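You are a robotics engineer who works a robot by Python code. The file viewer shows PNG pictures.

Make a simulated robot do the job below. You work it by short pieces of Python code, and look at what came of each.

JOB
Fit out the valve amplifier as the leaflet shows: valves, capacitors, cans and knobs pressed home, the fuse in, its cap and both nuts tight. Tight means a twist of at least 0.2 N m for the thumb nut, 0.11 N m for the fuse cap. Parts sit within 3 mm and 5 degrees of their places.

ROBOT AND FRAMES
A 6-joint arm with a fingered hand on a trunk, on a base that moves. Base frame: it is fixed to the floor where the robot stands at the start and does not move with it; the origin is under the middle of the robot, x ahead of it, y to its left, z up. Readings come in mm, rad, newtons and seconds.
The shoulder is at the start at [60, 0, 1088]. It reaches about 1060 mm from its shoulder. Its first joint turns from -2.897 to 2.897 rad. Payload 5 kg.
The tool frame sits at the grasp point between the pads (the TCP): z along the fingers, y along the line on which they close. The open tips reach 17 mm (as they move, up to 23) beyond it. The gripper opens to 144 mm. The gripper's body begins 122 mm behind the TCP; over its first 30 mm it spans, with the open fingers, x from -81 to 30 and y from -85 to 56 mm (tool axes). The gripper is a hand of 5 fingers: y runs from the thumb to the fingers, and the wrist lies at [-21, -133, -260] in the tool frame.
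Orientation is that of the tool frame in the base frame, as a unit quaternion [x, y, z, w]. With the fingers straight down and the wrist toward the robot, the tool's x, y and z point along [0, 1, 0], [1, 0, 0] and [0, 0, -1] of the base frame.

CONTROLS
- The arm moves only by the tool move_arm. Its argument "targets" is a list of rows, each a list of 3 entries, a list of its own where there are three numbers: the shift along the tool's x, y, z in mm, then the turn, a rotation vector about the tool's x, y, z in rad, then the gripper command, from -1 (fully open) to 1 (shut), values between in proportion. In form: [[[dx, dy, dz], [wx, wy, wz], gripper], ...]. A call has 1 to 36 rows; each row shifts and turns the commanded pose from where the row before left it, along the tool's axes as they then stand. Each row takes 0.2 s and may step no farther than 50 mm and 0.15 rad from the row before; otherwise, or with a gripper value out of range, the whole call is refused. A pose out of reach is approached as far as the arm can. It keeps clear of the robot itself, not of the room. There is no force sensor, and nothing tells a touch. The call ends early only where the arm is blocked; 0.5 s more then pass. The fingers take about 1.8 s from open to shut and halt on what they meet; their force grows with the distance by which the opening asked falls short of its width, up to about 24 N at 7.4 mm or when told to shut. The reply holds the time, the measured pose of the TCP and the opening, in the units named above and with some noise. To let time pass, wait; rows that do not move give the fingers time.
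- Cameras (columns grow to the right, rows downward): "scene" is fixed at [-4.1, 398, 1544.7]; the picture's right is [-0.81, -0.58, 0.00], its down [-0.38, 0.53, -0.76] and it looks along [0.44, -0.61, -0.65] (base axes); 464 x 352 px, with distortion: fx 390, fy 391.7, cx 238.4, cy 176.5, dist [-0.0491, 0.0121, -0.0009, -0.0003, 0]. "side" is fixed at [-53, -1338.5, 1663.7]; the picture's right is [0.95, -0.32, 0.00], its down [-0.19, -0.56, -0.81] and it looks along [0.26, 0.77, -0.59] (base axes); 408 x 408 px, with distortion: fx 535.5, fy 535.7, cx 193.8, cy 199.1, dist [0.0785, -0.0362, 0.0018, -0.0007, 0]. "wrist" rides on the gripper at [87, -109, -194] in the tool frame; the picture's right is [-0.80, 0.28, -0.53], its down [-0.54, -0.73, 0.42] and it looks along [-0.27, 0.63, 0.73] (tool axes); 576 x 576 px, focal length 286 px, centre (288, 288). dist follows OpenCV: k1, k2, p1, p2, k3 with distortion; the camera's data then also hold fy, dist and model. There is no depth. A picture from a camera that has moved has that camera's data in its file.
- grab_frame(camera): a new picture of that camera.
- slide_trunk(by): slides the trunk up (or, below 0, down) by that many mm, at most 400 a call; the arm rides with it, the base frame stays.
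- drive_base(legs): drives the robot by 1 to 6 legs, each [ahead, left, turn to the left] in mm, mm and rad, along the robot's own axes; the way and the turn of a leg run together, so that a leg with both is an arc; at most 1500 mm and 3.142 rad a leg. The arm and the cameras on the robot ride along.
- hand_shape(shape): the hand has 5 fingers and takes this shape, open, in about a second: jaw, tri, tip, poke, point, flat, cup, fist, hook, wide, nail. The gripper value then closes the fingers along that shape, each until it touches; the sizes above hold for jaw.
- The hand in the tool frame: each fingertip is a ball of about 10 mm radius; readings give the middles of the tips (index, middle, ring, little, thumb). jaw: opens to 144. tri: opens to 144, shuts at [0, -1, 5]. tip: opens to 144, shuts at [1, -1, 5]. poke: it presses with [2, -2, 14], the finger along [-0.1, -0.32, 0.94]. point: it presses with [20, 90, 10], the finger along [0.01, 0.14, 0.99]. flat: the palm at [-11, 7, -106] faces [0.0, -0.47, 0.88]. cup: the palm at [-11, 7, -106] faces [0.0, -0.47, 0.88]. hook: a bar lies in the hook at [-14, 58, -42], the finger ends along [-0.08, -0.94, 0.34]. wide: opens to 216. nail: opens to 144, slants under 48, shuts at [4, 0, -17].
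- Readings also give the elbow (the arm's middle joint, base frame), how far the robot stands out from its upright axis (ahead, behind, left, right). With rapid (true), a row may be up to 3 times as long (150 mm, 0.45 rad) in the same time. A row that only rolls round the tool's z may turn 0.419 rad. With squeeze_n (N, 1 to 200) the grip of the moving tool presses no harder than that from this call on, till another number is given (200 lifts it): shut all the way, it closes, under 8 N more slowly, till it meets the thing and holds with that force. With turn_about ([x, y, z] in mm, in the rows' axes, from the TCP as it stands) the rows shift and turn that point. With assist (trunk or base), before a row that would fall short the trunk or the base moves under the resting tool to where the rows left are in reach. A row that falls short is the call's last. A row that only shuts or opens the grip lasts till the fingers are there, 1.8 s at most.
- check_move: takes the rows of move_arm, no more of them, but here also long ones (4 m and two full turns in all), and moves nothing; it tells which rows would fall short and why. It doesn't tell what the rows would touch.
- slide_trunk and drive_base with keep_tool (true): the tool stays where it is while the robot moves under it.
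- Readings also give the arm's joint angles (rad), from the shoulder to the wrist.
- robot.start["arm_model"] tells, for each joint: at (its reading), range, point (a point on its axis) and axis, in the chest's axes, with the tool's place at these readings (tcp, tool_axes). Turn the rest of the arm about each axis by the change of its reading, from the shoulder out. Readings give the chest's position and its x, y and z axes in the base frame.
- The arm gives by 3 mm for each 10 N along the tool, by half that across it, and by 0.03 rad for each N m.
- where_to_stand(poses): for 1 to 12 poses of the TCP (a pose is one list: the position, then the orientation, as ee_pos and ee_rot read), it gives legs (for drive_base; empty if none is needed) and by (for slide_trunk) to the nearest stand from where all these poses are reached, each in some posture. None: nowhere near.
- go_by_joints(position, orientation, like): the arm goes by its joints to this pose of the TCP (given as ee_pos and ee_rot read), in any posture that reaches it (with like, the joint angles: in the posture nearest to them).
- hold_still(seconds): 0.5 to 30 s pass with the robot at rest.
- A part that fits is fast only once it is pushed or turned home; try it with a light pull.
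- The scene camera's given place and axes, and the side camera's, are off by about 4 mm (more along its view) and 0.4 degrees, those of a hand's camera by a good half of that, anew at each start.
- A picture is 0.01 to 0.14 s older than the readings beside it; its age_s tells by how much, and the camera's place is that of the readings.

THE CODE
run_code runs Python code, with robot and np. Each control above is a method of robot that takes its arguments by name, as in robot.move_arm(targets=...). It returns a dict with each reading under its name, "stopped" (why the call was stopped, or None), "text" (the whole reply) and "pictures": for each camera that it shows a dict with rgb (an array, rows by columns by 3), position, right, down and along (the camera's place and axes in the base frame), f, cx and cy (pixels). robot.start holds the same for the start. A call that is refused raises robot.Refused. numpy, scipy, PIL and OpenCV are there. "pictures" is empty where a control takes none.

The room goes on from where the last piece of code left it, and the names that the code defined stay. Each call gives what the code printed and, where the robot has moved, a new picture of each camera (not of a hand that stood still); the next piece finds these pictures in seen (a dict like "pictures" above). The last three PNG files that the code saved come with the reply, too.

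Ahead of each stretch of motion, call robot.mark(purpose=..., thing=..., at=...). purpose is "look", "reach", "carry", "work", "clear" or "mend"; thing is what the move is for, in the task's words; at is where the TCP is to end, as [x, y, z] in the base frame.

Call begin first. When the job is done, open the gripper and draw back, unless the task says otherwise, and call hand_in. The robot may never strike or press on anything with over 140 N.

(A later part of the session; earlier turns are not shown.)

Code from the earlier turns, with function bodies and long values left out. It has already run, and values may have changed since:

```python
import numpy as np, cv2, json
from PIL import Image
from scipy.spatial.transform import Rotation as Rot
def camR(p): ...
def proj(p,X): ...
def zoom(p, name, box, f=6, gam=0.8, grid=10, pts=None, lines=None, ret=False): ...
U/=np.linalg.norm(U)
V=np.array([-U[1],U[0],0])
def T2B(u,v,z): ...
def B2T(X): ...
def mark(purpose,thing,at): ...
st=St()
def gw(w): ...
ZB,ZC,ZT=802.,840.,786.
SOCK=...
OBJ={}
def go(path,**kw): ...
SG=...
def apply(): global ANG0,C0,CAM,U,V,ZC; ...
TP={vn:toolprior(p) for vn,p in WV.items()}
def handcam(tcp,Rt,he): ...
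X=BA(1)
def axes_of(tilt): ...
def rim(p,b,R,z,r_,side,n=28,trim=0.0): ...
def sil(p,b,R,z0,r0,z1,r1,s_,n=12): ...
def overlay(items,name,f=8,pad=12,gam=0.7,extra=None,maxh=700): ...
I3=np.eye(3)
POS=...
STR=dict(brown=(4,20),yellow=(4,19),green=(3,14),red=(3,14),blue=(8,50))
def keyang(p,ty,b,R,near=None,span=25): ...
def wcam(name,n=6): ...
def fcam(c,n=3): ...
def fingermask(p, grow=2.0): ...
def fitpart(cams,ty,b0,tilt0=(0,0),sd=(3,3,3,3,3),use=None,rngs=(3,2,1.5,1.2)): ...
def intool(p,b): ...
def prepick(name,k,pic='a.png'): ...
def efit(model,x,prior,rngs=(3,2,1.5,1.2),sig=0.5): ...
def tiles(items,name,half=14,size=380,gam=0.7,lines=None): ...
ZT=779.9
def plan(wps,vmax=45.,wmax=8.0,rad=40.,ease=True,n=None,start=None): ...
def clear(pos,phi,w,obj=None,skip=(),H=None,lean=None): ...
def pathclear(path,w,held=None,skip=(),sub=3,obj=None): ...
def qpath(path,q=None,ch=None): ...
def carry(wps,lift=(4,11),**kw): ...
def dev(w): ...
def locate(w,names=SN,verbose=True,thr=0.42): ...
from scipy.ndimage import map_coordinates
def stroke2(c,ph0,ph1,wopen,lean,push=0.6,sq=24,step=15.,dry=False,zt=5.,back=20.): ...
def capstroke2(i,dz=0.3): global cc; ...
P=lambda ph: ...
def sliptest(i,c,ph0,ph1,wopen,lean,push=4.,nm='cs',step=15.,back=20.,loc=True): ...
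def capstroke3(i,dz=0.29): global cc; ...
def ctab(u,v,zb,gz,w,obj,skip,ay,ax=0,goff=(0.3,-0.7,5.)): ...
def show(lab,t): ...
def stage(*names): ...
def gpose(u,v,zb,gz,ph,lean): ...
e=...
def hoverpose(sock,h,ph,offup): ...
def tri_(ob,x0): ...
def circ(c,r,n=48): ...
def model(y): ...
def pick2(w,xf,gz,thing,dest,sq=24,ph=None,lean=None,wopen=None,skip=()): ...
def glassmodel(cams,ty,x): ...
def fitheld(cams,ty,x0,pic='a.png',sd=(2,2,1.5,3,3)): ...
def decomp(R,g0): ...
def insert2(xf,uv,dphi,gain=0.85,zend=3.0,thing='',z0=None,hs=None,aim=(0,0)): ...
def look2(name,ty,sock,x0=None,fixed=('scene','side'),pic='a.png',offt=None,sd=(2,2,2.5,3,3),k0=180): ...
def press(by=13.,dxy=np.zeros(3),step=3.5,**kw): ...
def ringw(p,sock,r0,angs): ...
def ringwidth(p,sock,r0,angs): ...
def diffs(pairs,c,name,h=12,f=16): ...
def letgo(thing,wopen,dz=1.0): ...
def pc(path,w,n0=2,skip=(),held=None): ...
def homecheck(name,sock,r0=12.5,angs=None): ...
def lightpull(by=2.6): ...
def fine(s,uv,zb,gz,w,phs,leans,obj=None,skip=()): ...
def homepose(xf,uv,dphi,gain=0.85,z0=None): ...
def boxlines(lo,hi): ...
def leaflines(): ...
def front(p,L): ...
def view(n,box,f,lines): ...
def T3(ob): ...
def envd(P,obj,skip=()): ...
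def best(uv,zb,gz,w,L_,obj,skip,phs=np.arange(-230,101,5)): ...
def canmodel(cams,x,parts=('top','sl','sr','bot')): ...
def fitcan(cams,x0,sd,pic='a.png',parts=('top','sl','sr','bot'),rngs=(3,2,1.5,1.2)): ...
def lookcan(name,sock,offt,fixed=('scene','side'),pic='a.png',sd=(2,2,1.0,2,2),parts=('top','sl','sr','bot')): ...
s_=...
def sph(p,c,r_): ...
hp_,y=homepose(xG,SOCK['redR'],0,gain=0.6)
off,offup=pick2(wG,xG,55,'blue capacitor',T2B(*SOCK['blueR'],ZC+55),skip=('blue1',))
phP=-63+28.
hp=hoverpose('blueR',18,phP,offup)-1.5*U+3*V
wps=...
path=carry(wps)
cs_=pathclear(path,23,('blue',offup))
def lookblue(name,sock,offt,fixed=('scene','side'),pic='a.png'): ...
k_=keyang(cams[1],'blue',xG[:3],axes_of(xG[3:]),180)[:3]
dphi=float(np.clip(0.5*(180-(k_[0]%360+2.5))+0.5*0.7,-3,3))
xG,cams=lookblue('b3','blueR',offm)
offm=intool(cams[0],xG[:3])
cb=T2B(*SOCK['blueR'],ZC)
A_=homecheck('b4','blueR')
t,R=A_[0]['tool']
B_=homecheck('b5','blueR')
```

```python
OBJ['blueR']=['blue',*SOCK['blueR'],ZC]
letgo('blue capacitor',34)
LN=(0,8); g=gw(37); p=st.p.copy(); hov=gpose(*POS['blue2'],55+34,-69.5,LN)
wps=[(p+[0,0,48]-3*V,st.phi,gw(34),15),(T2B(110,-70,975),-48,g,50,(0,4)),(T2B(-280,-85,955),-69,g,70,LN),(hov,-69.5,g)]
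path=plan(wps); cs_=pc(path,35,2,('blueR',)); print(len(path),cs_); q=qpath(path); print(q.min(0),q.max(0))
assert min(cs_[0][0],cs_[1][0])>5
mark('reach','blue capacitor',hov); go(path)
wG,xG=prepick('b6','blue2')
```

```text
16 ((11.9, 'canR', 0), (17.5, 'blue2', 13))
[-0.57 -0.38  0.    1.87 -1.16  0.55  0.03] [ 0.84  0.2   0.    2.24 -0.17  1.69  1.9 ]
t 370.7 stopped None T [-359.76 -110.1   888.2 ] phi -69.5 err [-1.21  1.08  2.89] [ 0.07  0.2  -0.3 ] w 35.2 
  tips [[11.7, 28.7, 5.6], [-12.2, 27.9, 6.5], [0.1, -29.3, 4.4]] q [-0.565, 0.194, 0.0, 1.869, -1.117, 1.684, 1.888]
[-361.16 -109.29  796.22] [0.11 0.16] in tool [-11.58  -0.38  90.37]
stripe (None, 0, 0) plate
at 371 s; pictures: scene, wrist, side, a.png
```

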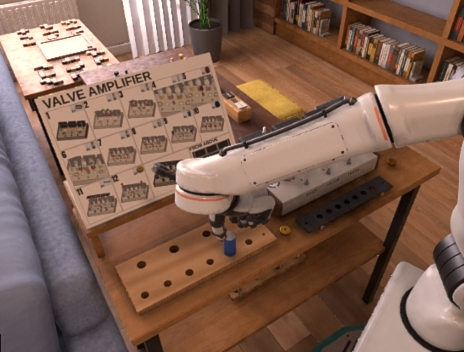

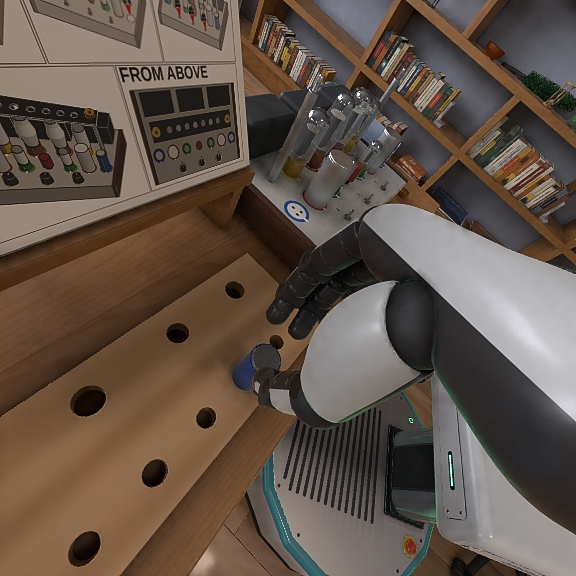

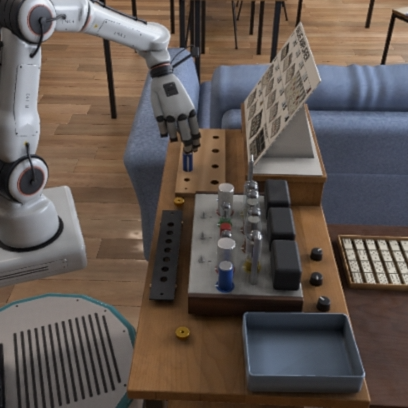

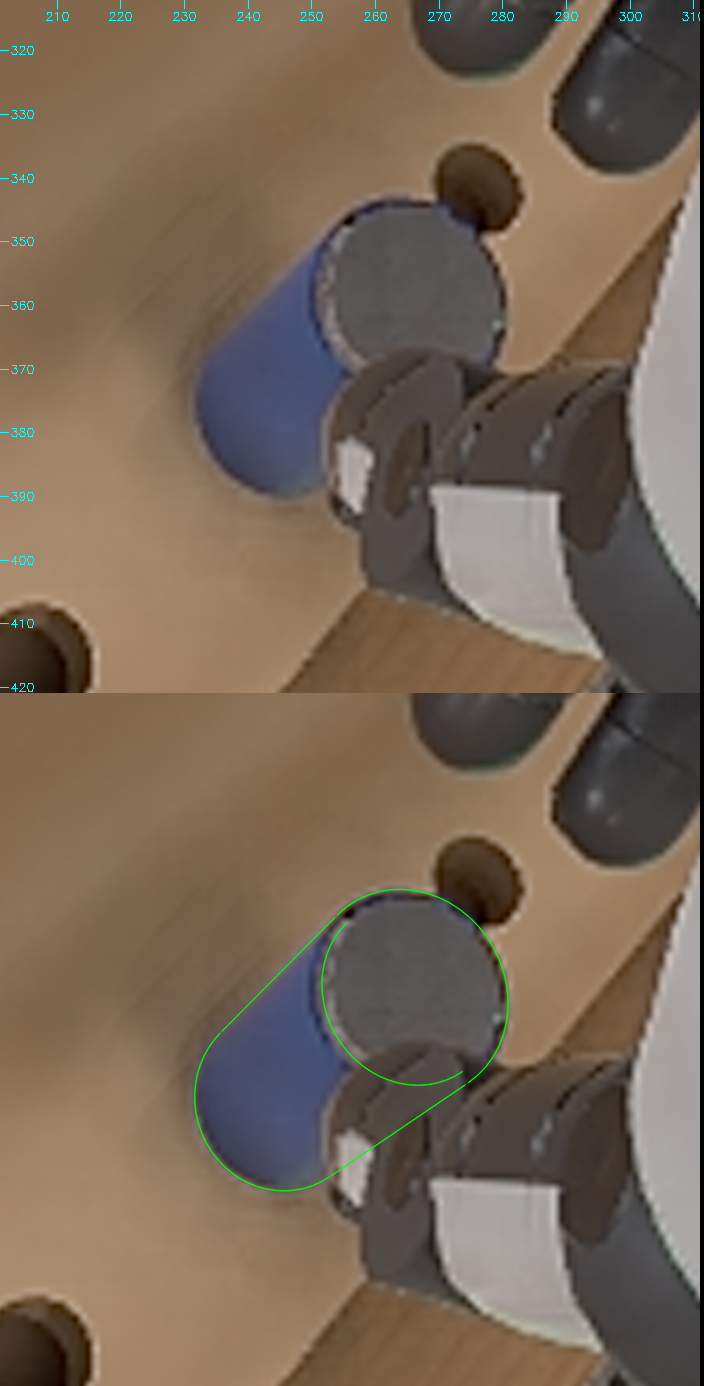

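```python
off,offup=pick2(wG,xG,55,'blue capacitor',T2B(*SOCK['blueL'],ZC+55),skip=('blue2',))
OBJ.pop('blue2'); phP=-69.5-95; hp=hoverpose('blueL',18,phP,offup)-1*U+2*V
wps=[(st.p+[0,0,80]+12*U,st.phi-15,1,40),(hp+[0,0,42]-38*V-22*U,phP+6,1,30),(hp+[0,0,16],phP,1,10),(hp,phP,1)]
path=carry(wps,wmax=8.2); cs_=pathclear(path,23,('blue',offup)); print(len(path),cs_); q=qpath(path); print(q.min(0),q.max(0))
print([round(min(clear(x_[:3],x_[3],23,{},skip=('post-1','post1','trafo','chassis','table','board','stand','tray'),lean=x_[5:7])[0] for x_ in path),1)])
assert cs_[0][0]>5 and cs_[1][0]>8 and 17<st.r['grip_width']<29
go(path); xG,cams=lookblue('b7','blueL',off)
```

```text
way down (36.6, 'board', 3)
t 373.7 stopped None T [-358.1  -110.53  851.7 ] phi -69.5 err [-2.05 -0.18  1.98] [ 0.07  0.2  -0.18] w 20.0 
  tips [[11.5, 22.0, 5.6], [-13.2, 19.5, 6.4], [0.3, -20.5, 4.1]] q [-0.564, 0.232, 0.0, 1.915, -1.087, 1.59, 1.976]
16 ((9.9, 'canL', 15), (19.4, 'canL', 15))
[-0.57  0.22  0.    1.22 -1.22  1.59  1.9 ] [ 0.09  0.59  0.    1.91 -1.09  2.63  2.16]
[46.0]
t 378.0 stopped None T [-153.62   -1.16  911.7 ] phi -164.5 err [-3.22 -2.16  0.52] [-0.11  0.09 -0.04] w 19.5 
  tips [[12.0, 21.1, 6.0], [-13.0, 18.9, 5.7], [0.3, -20.5, 4.1]] q [0.093, 0.585, 0.0, 1.246, -1.15, 2.562, 2.152]
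locate ['tM', 'tR'] [ 0.57 -0.01  0.24  0.01 -0.01  0.12] maxres 1.0
rel. socket [ 2.24 -0.12 20.74] top leans [ 1.09 -0.03] sd [0.27 0.16 0.43 0.22 0.28] in tool [-6.22  0.31 52.95] lag 1.1234362872837664
stripe [array([178.9,  19. ,  39. ])]
at 378 s; pictures: scene, wrist, side, a.png
```

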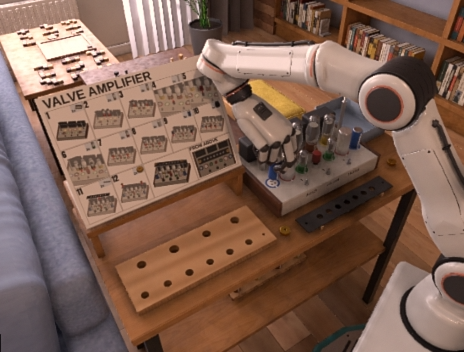

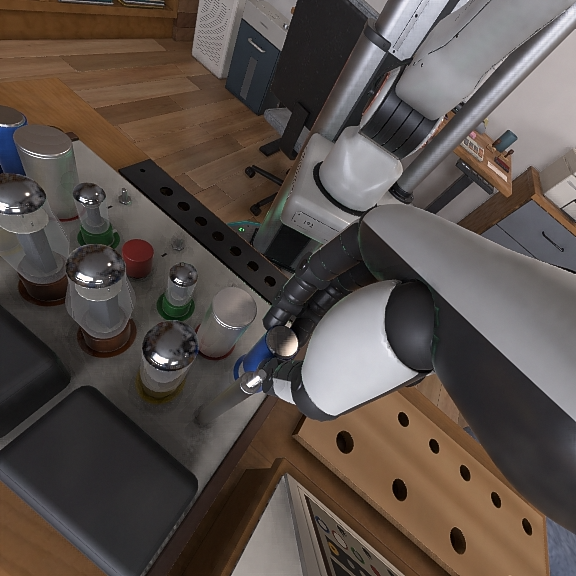

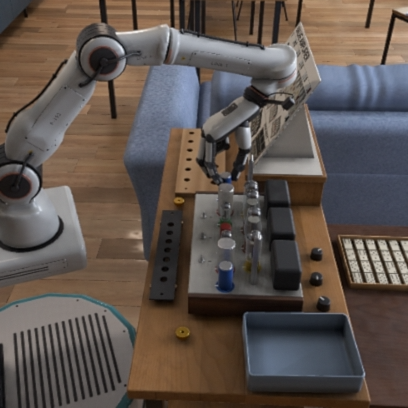

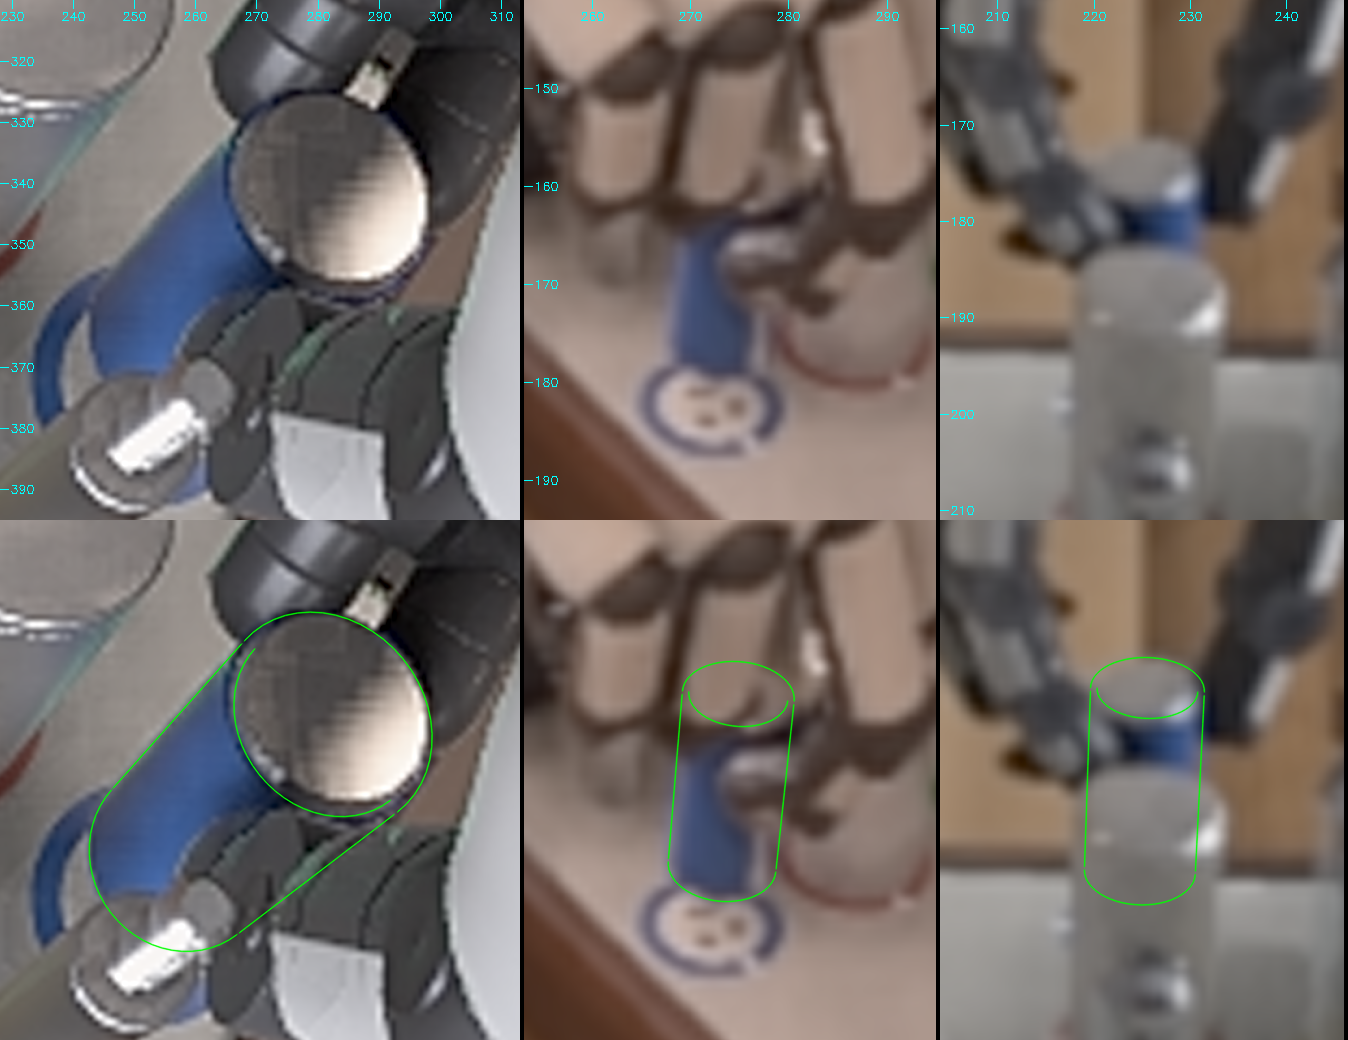

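```python
print(SG); w=cams[0]; cb=T2B(*SOCK['blueL'],ZC)
def arc(c,r_,a0,a1,n=16): a=np.radians(np.linspace(a0,a1,n)); return c+r_*(np.cos(a)[:,None]*V-np.sin(a)[:,None]*U)
items=lambda e:[(w,arc(cb+e,SG['blue'][0],-115,-25)),(w,arc(T2B(*SOCK['greenL'],ZC)+e,SG['green'][0],-70,110)),(w,arc(T2B(*SOCK['redL'],ZC)+e,SG['red'][0],-50,70)),(w,arc(T2B(*SOCK['brownL'],ZC)+e,SG['brown'][0],-40,110))]
e,s_,E=efit(items,np.zeros(3),lambda e:e/np.array([1,1,.7]),(2,1.5,1.2)); print('rings shifted by u,v,z',e@U,e@V,e[2],s_)
overlay(items(e),'a.png',maxh=560)
y=fitpart([cams[1]],'blue',xG[:3],xG[3:],sd=(2,2,.05,.05,.05))[0]; print('scene alone',B2T(y[:3])-[*SOCK['blueL'],ZC])
y=fitpart([cams[0]],'blue',xG[:3],xG[3:],sd=(2,2,.05,2,2))[0]; print('wrist alone',B2T(y[:3])-[*SOCK['blueL'],ZC],y[3:],xG[3:])
```

```text
{'blue': (19.8, 15.2, [(0, 7.2), (-5, -4.8), (5, -4.8)]), 'green': (18, 13.5, [(0, 7), (-6, 3.5), (6, 3.5), (-6, -3.5), (6, -3.5)]), 'yellow': (20, 15.4, [(0, 9.7), (-8, 0), (8, 0), (0, -6.5)]), 'brown': (22, 17.4, [(-5.5, 6), (5.5, 6), (-6, -5.5), (6, -5.5)])}
Traceback (most recent call last):
  File "code173", line 4, in <module>
    e,s_,E=efit(items,np.zeros(3),lambda e:e/np.array([1,1,.7]),(2,1.5,1.2)); print('rings shifted by u,v,z',e@U,e@V,e[2],s_)
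           ~~~~^^^^^^^^^^^^^^^^^^^^^^^^^^^^^^^^^^^^^^^^^^^^^^^^^^^^^^^^^^^^^
  File "code51", line 6, in efit
    for it in model(x):
              ~~~~~^^^
  File "code173", line 3, in <lambda>
    items=lambda e:[(w,arc(cb+e,SG['blue'][0],-115,-25)),(w,arc(T2B(*SOCK['greenL'],ZC)+e,SG['green'][0],-70,110)),(w,arc(T2B(*SOCK['redL'],ZC)+e,SG['red'][0],-50,70)),(w,arc(T2B(*SOCK['brownL'],ZC)+e,SG['brown'][0],-40,110))]
                                                                                                                                                  ~~^^^^^^^
KeyError: 'red'
at 378 s; pictures: none, as the robot has not moved
```

```python
items=lambda e:[(w,arc(cb+e,SG['blue'][0],-135,-45)),(w,arc(T2B(*SOCK['greenL'],ZC)+e,SG['green'][0],-40,130)),(w,arc(T2B(*SOCK['brownL'],ZC)+e,SG['brown'][0],-10,150)),(w,arc(T2B(*SOCK['greenR'],ZC)+e,SG['green'][0],100,170))]
e,s_,E=efit(items,np.zeros(3),lambda e:e/np.array([1,1,.7]),(2,1.5,1.2)); print('rings shifted by u,v,z',e@U,e@V,e[2],s_)
overlay(items(e),'a.png',maxh=760)
y=fitpart([cams[1]],'blue',xG[:3],xG[3:],sd=(2,2,.05,.05,.05))[0]; print('scene alone',B2T(y[:3])-[*SOCK['blueL'],ZC])
y=fitpart([cams[0]],'blue',xG[:3],xG[3:],sd=(2,2,.05,2,2))[0]; print('wrist alone',B2T(y[:3])-[*SOCK['blueL'],ZC],y[3:],xG[3:])
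```

```text
rings shifted by u,v,z -0.03979303793140661 0.00031794715109840577 -0.09895795606432686 [0.15 0.09 0.37]
scene alone [ 2.91  0.82 20.74]
wrist alone [ 1.77  0.08 20.73] [ 1.96 -1.78] [ 1.   -0.43]
at 378 s; pictures: a.png
```

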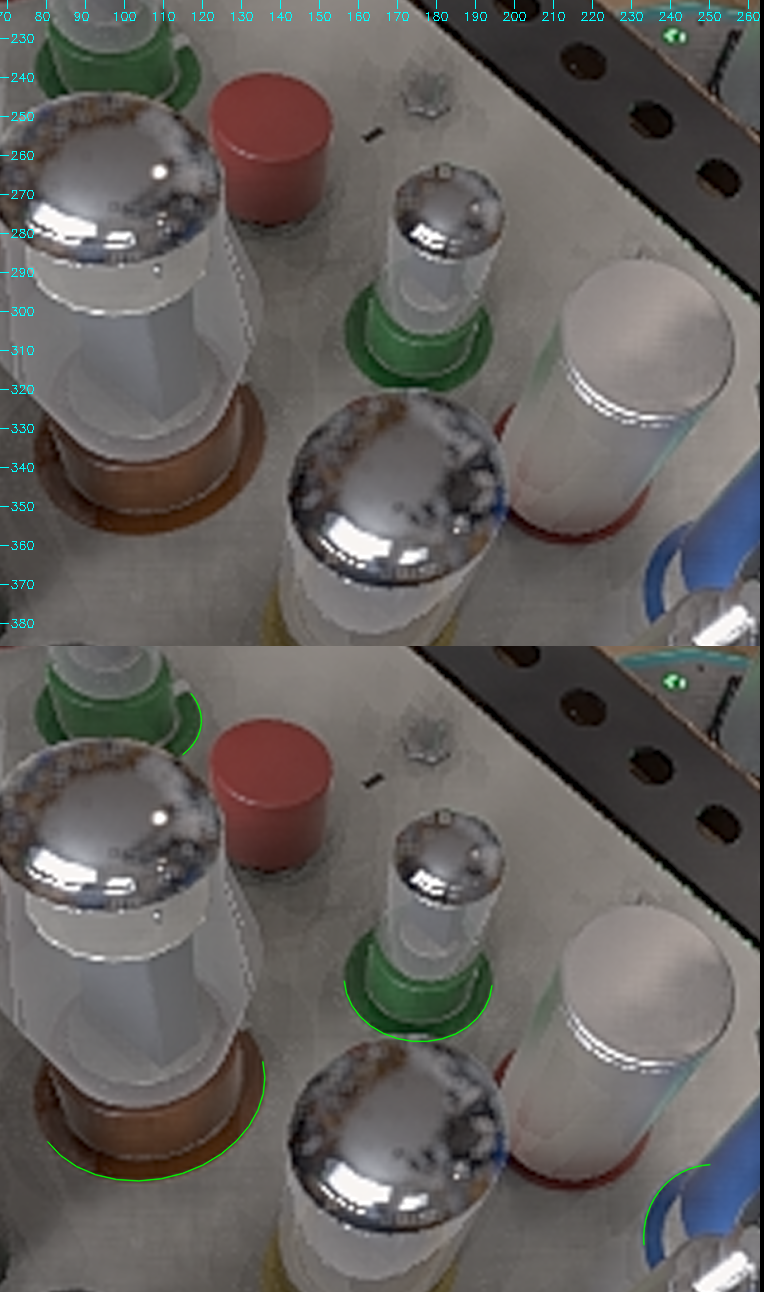

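```python
offm=intool(cams[0],xG[:3])
hp_,y=homepose(xG,SOCK['blueL'],-0.8,gain=1.2); cl=[clear(hp_+[0,0,dz],y[0],w_,lean=y[1:]) for w_ in(20,33) for dz in(0,15)]; print(y,cl); assert min(c_[0] for c_ in cl)>4
insert2(xG,SOCK['blueL'],-0.8,gain=1.2,thing='blue capacitor',aim=(0,-0.2),zend=2.0)
xG,cams=lookblue('b8','blueL',offm,fixed=('scene',))
```

```text
[-165.3    -0.39    9.25] [(11.0, 'canL'), (11.0, 'canL'), (12.4, 'canL'), (12.4, 'canL')]
new phi, lean [-165.3    -0.39    9.25]
t 379.5 stopped None T [-159.48   -1.83  894.6 ] phi -165.3 err [-2.98  0.37  2.26] [ 0.13  0.03 -0.25] w 19.8 
  tips [[12.0, 21.1, 6.0], [-13.0, 18.9, 5.7], [0.3, -20.5, 4.1]] q [0.082, 0.609, 0.0, 1.255, -1.11, 2.517, 2.227]
locate [] [0. 0. 0. 0. 0. 0.] maxres 0.0
rel. socket [-1.06  1.78  4.88] top leans [-0.94 -3.01] sd [0.28 0.17 0.66 0.22 0.24] in tool [-4.07 -2.63 52.47] lag 3.288914401243346
stripe [array([-171.2,   15.5,   48.5])]
at 379 s; pictures: scene, wrist, side, a.png
```

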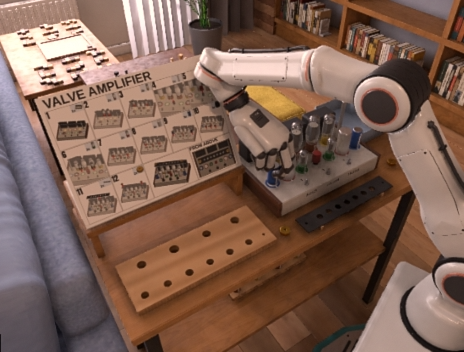

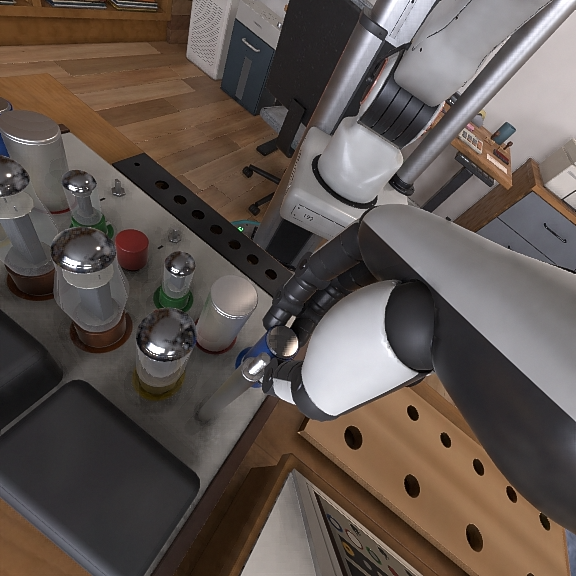

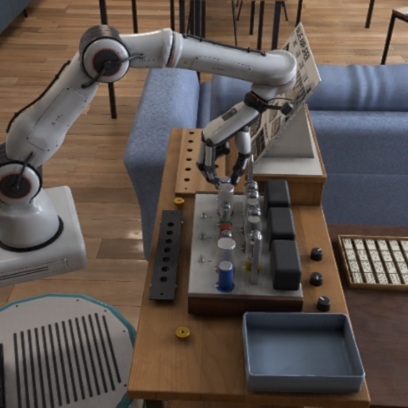

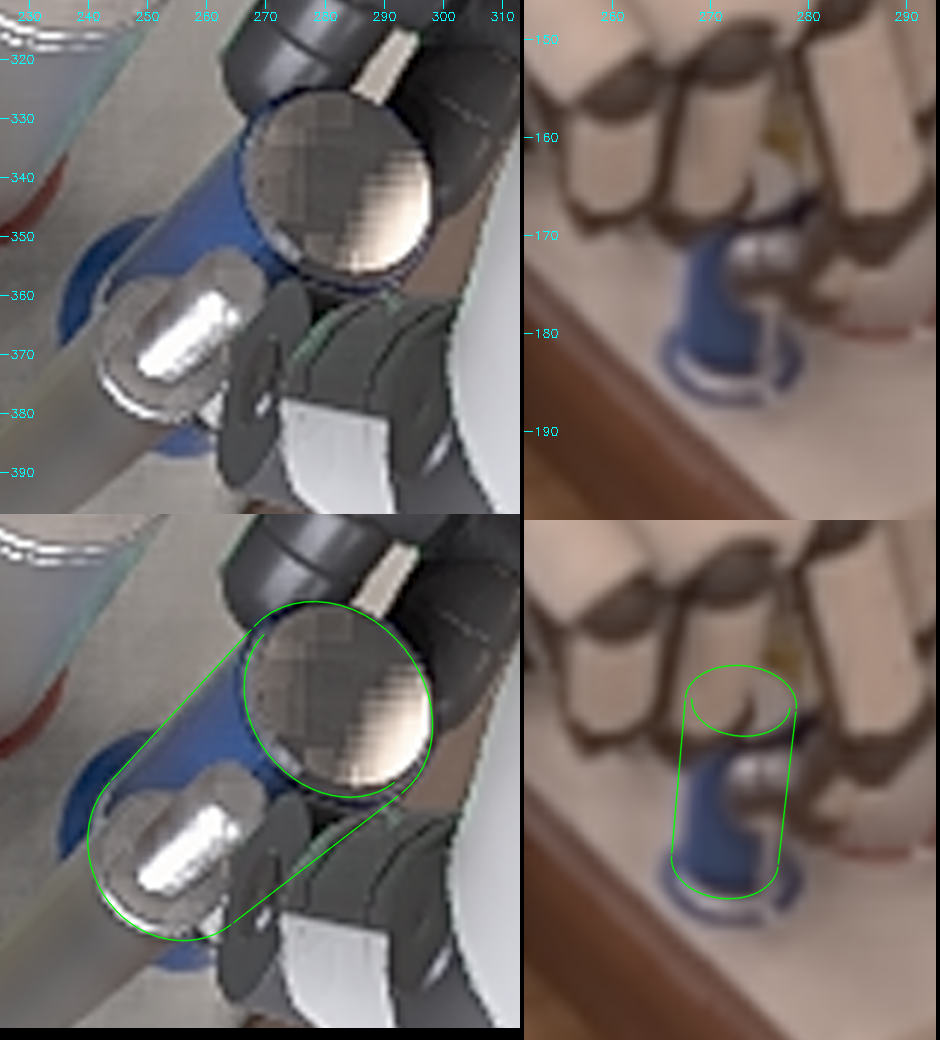

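```python
RING={'blue':19.8,'green':18,'yellow':20,'brown':22,'red':21.2}
def occluded(p,P,skip=()):
    """rough test of points on the chassis against the parts standing on it"""
    out=np.zeros(len(P),bool); c=p['position']
    for s in np.linspace(0.015,0.62,60):
        Q=B2T(P+(c-P)*s); D=envd(Q,OBJ,('chassis','table','board','tray','stand','leaflet')+tuple(skip)); out|=np.min(list(D.values()),0)<0.8
    return out
def locate2(w,pic=None):
    fingermask(w); t0,R0=TP[w['name']]; base=dict(w); segs=[]
    def cam(e):
        t=t0+e[:3]; R=Rot.from_rotvec(np.radians(e[3:])).as_matrix()@R0; pos,Rc=handcam(t,R,X['he'])
        return dict(position=pos,right=Rc[0],down=Rc[1],along=Rc[2],tool=(t,R))
    w.update(cam(np.zeros(6)))
    for k,uv0 in SOCK.items():
        if k[:-1] not in RING: continue
        P=arc(T2B(*uv0,ZC),RING[k[:-1]],-168,168,57); d=(P-w['position'])@camR(w)[2]
        if d.min()<40: continue
        uv=proj(w,P); good=(uv.min(1)>5)&(uv.max(1)<570)&~occluded(w,P)
        good&=map_coordinates(w['mask'],[uv[:,1],uv[:,0]],order=0,mode='nearest')==0
        idx=np.flatnonzero(good)
        for run_ in np.split(idx,np.flatnonzero(np.diff(idx)>1)+1):
            if len(run_)>=6: segs.append(P[run_[1:-1]])
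    def model(e):
        q=dict(w); q.update(cam(e)); return [(q,P) for P in segs]
    e,s_,E=efit(model,np.zeros(6),lambda e:e/np.array([1,1,.8,.1,.1,.1]),(2.5,2,1.5,1.2),sig=0.35); w.update(cam(e))
    if pic: overlay([(w,P) for P in segs],pic,maxh=900)
    print('locate2',len(segs),e,s_[:3]); return e
w=CAM['b8']; locate2(w,'a.png'); dev(w); t,R=w['tool']; print('base by hand',B2T(t+R@offm)-[*SOCK['blueL'],ZC])
y=fitpart([cams[1]],'blue',t+R@offm,sd=(2,2,.05,.05,.05))[0]; print('scene alone',B2T(y[:3])-[*SOCK['blueL'],ZC],keyang(cams[1],'blue',t+R@offm,I3,180)[:3])
```

```text
locate2 9 [ 0.52 -1.91  0.81 -0.06  0.05  0.05] [0.12 0.09 0.29]
dev u,v,z [ 2.09 -1.38  4.1 ] rot [ 0.07  0.07 -0.25]
base by hand [-0.66 -0.42  4.91]
scene alone [0.32 0.96 4.91] (np.float64(-178.39208028615099), np.float32(16.913628), np.float64(40.5))
at 379 s; pictures: a.png
```

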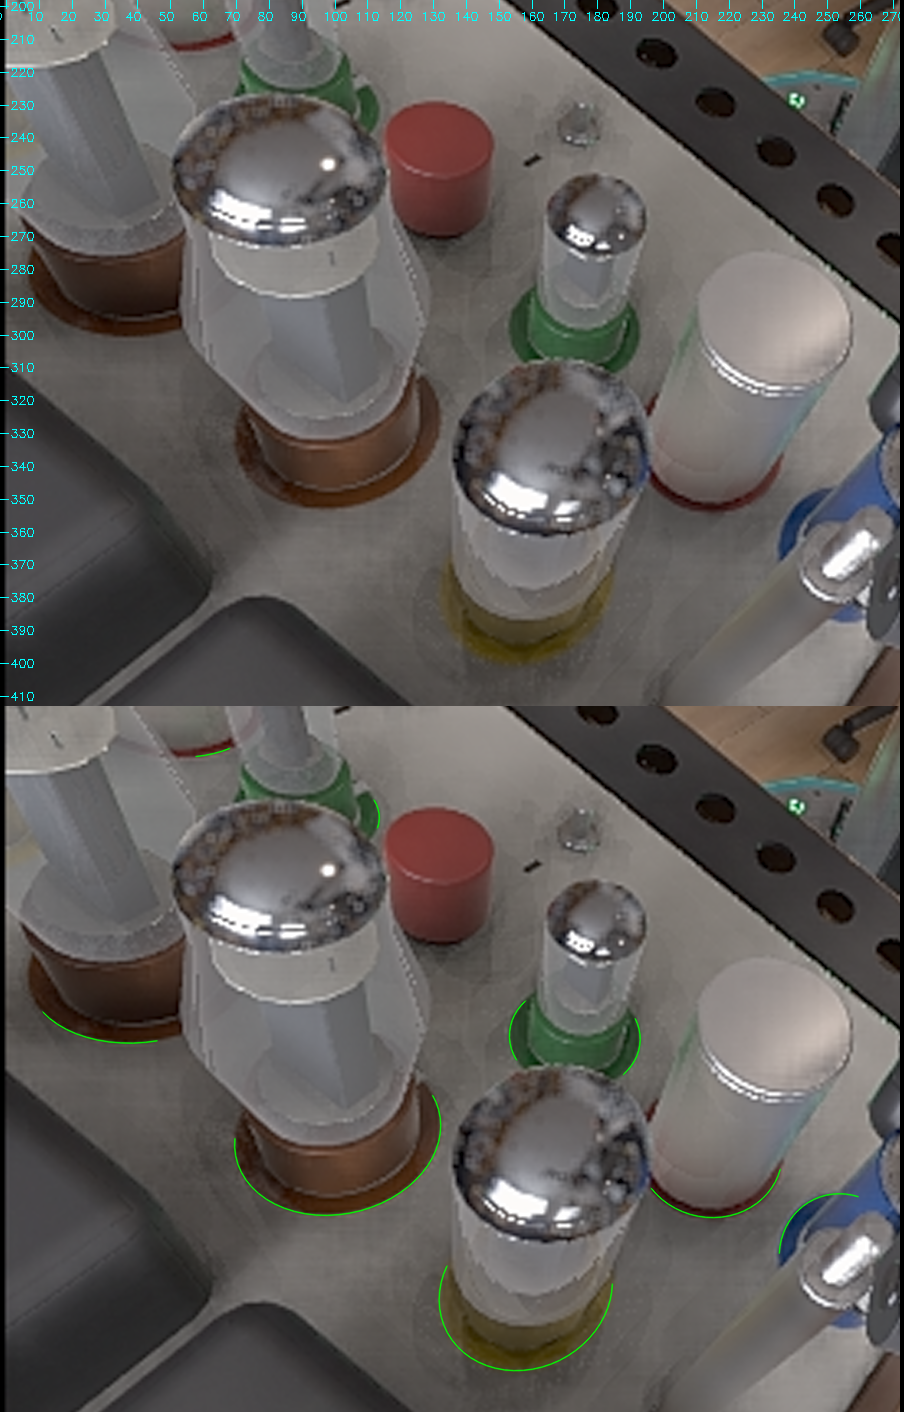

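```python
def homecheck(name,sock,z0=None):
    w=wcam(name); locate2(w); dev(w); t,R=w['tool']; print('base by hand',B2T(t+R@offm)-[*SOCK[sock],ZC if z0 is None else z0])
    return [w,fcam('scene',8),fcam('side',8)]
press(12.5,0.6*U,step=4); A_=homecheck('b9','blueL')
tiles([(p,cb+[0,0,6]) for p in A_[:2]],'b.png',half=22,size=400,lines=lambda p:[rim(p,cb,I3,0,14.7,'near')])
t,R=A_[0]['tool']; assert (t+R@offm)[2]-ZC<0.6
lightpull(2.8); B_=homecheck('b10','blueL')
diffs([(A_[1],B_[1]),(A_[0],B_[0])],cb+[0,0,8],'a.png',h=13,f=13)
```

```text
t 380.5 stopped None T [-157.37   -2.29  888.9 ] phi -165.3 err [-3.97 -0.87 11.06] [-0.05 -0.28 -0.23] w 20.6 
  tips [[12.2, 19.9, 6.2], [-13.2, 18.7, 3.8], [0.3, -20.5, 4.1]] q [0.082, 0.614, 0.0, 1.264, -1.084, 2.48, 2.257]
locate2 9 [ 1.38 -0.66  0.7  -0.02  0.06 -0.  ] [0.12 0.08 0.29]
dev u,v,z [ 2.06 -0.49 12.33] rot [-0.05 -0.29 -0.25]
base by hand [-0.11  0.81 -1.36]
locate2 9 [-0.19 -0.68 -0.08  0.03  0.06  0.05] [0.12 0.09 0.29]
dev u,v,z [ 2.17 -0.63 -1.59] rot [ 0.26  0.17 -0.23]
base by hand [-0.11  0.17  0.01]
at 382 s; pictures: scene, wrist, side, b.png, a.png
```

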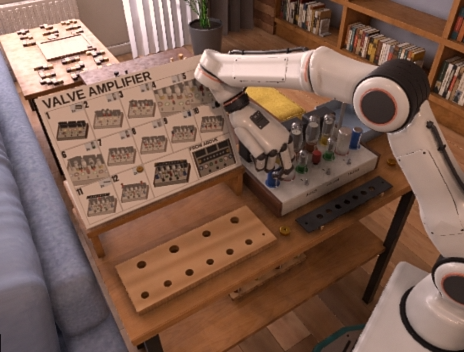

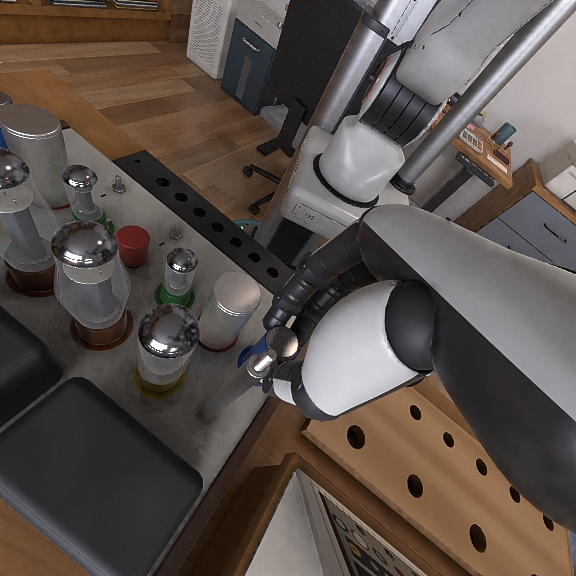

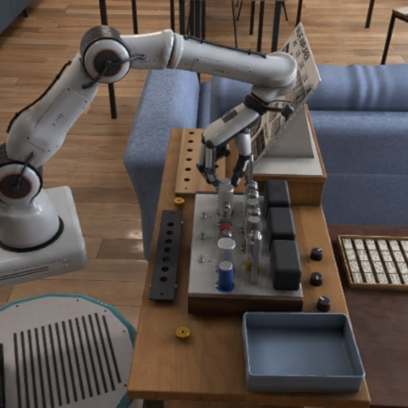

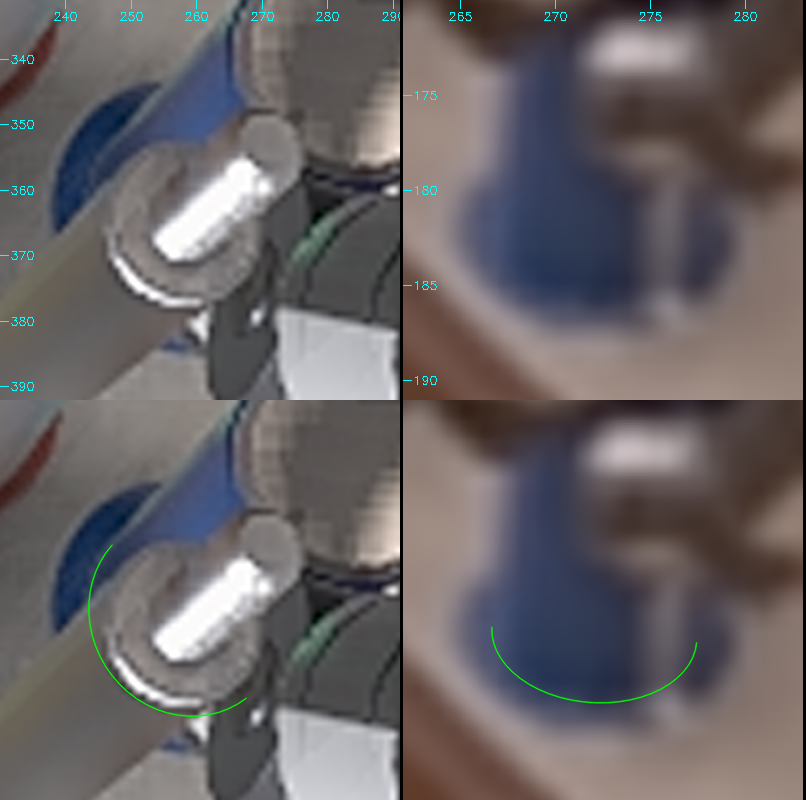

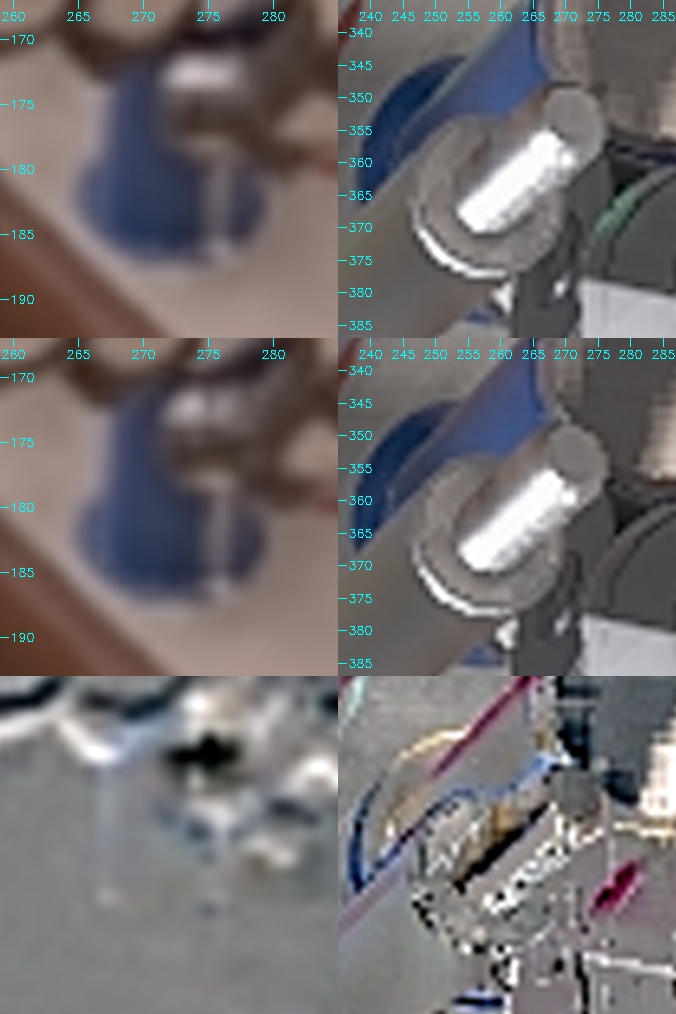

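```python
OBJ['blueL']=['blue',*SOCK['blueL'],ZC]
def seers(c,maxd=420,names=None):
    out=[]
    for n,p in CAM.items():
        if 'tool' not in p: continue
        uv=proj(p,c)[0]; dep=(c-p['position'])@camR(p)[2]
        if not(50<dep<maxd and 25<uv[0]<550 and 25<uv[1]<550): continue
        if 'mask' not in p: fingermask(p)
        if p['mask'][int(uv[1]),int(uv[0])] or (uv[0]>300 and uv[1]>200 and uv[1]<200+uv[0]*0.6): continue
        Q=B2T(c+(p['position']-c)*np.linspace(0.08,0.9,40)[:,None]); D=envd(Q,{},('table','board','tray'))
        if min(D[k].min() for k in('trafo','leaflet','stand','chassis'))<3: continue
        out.append((n,int(dep)))
    return out
KS={k:seers(T2B(*OBJ[k][1:])+[0,0,18],480) for k in('knob1','knob2','knob3')}; print(KS)
tiles([(CAM[n],T2B(*OBJ[k][1:])+[0,0,12]) for n,k in[('g12','knob1'),('g12','knob2'),('g12','knob3'),('k1','knob1')]],'a.png',half=22,size=460)
tiles([(CAM[n],T2B(*SOCK[s],ZC+8)) for n,s in[('k5','shaftM'),('b5','shaftM'),('b5','shaftR'),('cs28','shaftL')]],'b.png',half=14,size=460)
```

```text
{'knob1': [('g9', 271), ('g10', 274), ('g11', 271), ('g12', 270), ('k1', 273), ('k8', 324)], 'knob2': [('f5', 261), ('f6', 245), ('g9', 325), ('g10', 330), ('g11', 327), ('g12', 326), ('k7', 352)], 'knob3': [('f5', 298), ('f6', 282), ('g9', 367), ('g10', 374), ('g11', 372), ('g12', 370)]}
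at 382 s; pictures: a.png, b.png
```

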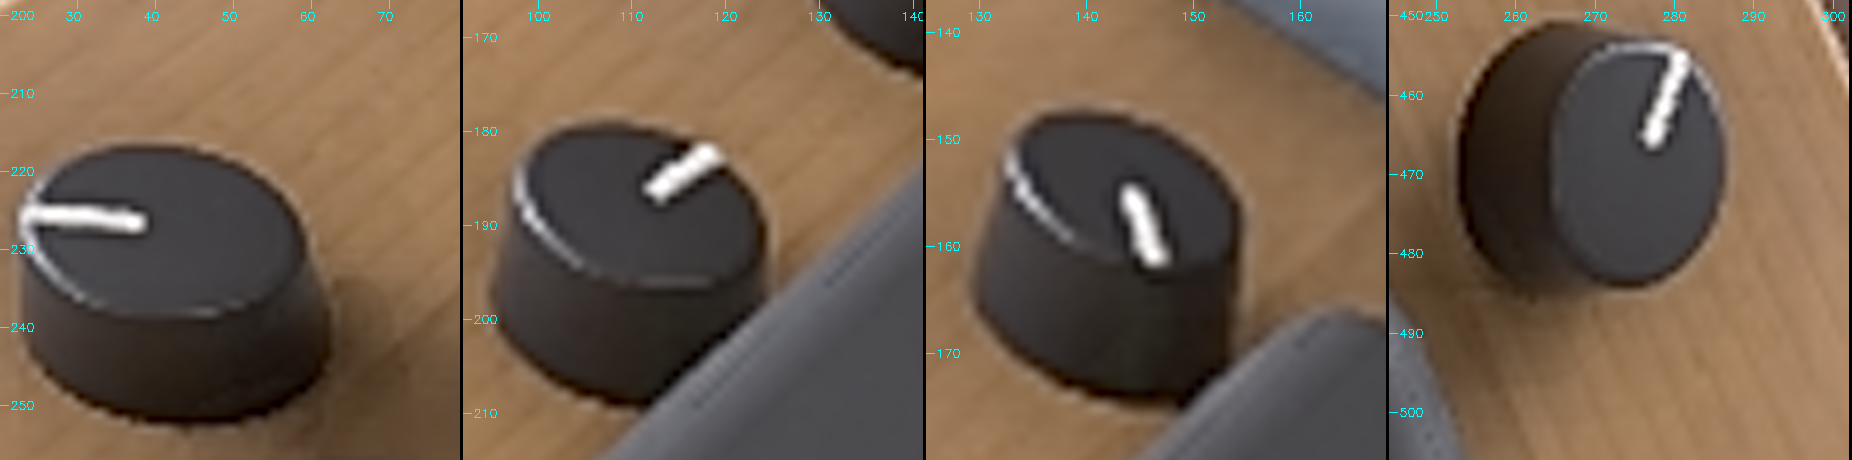

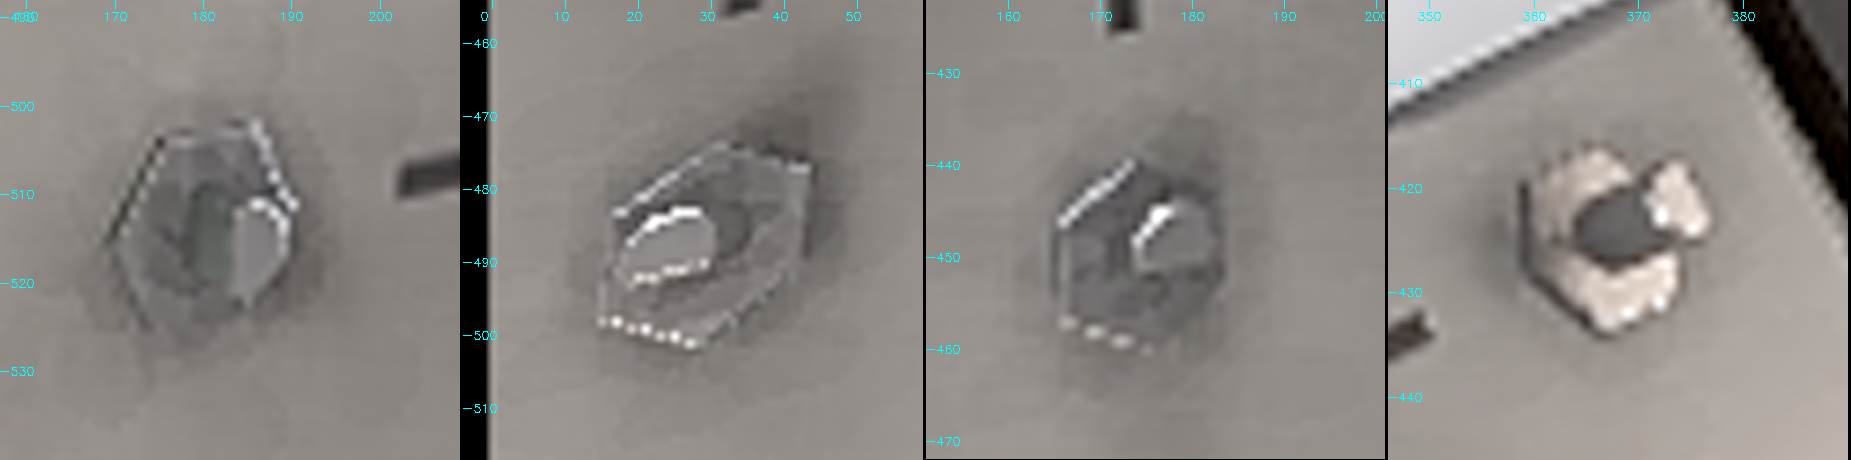

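```python
KVW={'knob1':['g9','g10','g12','k1'],'knob2':['f5','f6','g9','g10','g12'],'knob3':['f5','f6','g9','g10','g12']}
def knobitems(p,b,R,r_,rt,h_,parts=('bot','far','s')):
    out=[]
    if 'bot' in parts: out.append((p,rim(p,b,R,0,r_,'near')))
    if 'far' in parts: out.append((p,rim(p,b,R,h_,rt,'far')))
    if 's' in parts: out+=[(p,sil(p,b,R,1,r_,h_-1,rt,s,8)) for s in(1,-1)]
    return out
def model(y):
    return [it for i,k in enumerate(KVW) for n in KVW[k] for it in knobitems(CAM[n],T2B(y[2*i],y[2*i+1],y[9]),I3,y[6],y[7],y[8])]
y0=np.array([-4,221,80,208,153,213,15,13.5,20,ZT]); y=y0.copy()
for rg in [(6,5,4),(3,2,1.5,1.2)]:
    y,s_,E=efit(model,y,lambda y:(y-y0)/np.array([5]*6+[2,2,4,.5]),rg)
print(y,s_)
ims=[]
for i,k in enumerate(KVW):
    row=[]
    for n in KVW[k][:5]:
        p=CAM[n]; b=T2B(y[2*i],y[2*i+1],y[9]); uv=np.round(proj(p,b+[0,0,10])[0]); row.append(zoom(p,None,(uv[0]-28,uv[1]-28,uv[0]+28,uv[1]+28),6,.7,grid=0,ret=True,lines=[proj(p,it[1]) for it in knobitems(p,b,I3,*y[6:9])]))
    ims.append(np.hstack(row+[np.zeros_like(row[0])]*(5-len(row))))
Image.fromarray(np.vstack(ims)).save('a.png'); yK=y
```

```text
[ -8.76 222.01  75.26 209.67 150.8  214.77  14.77  12.75  19.9  780.3 ] [0.13 0.13 0.17 0.1  0.24 0.11 0.04 0.04 0.12 0.27]
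at 382 s; pictures: a.png
```

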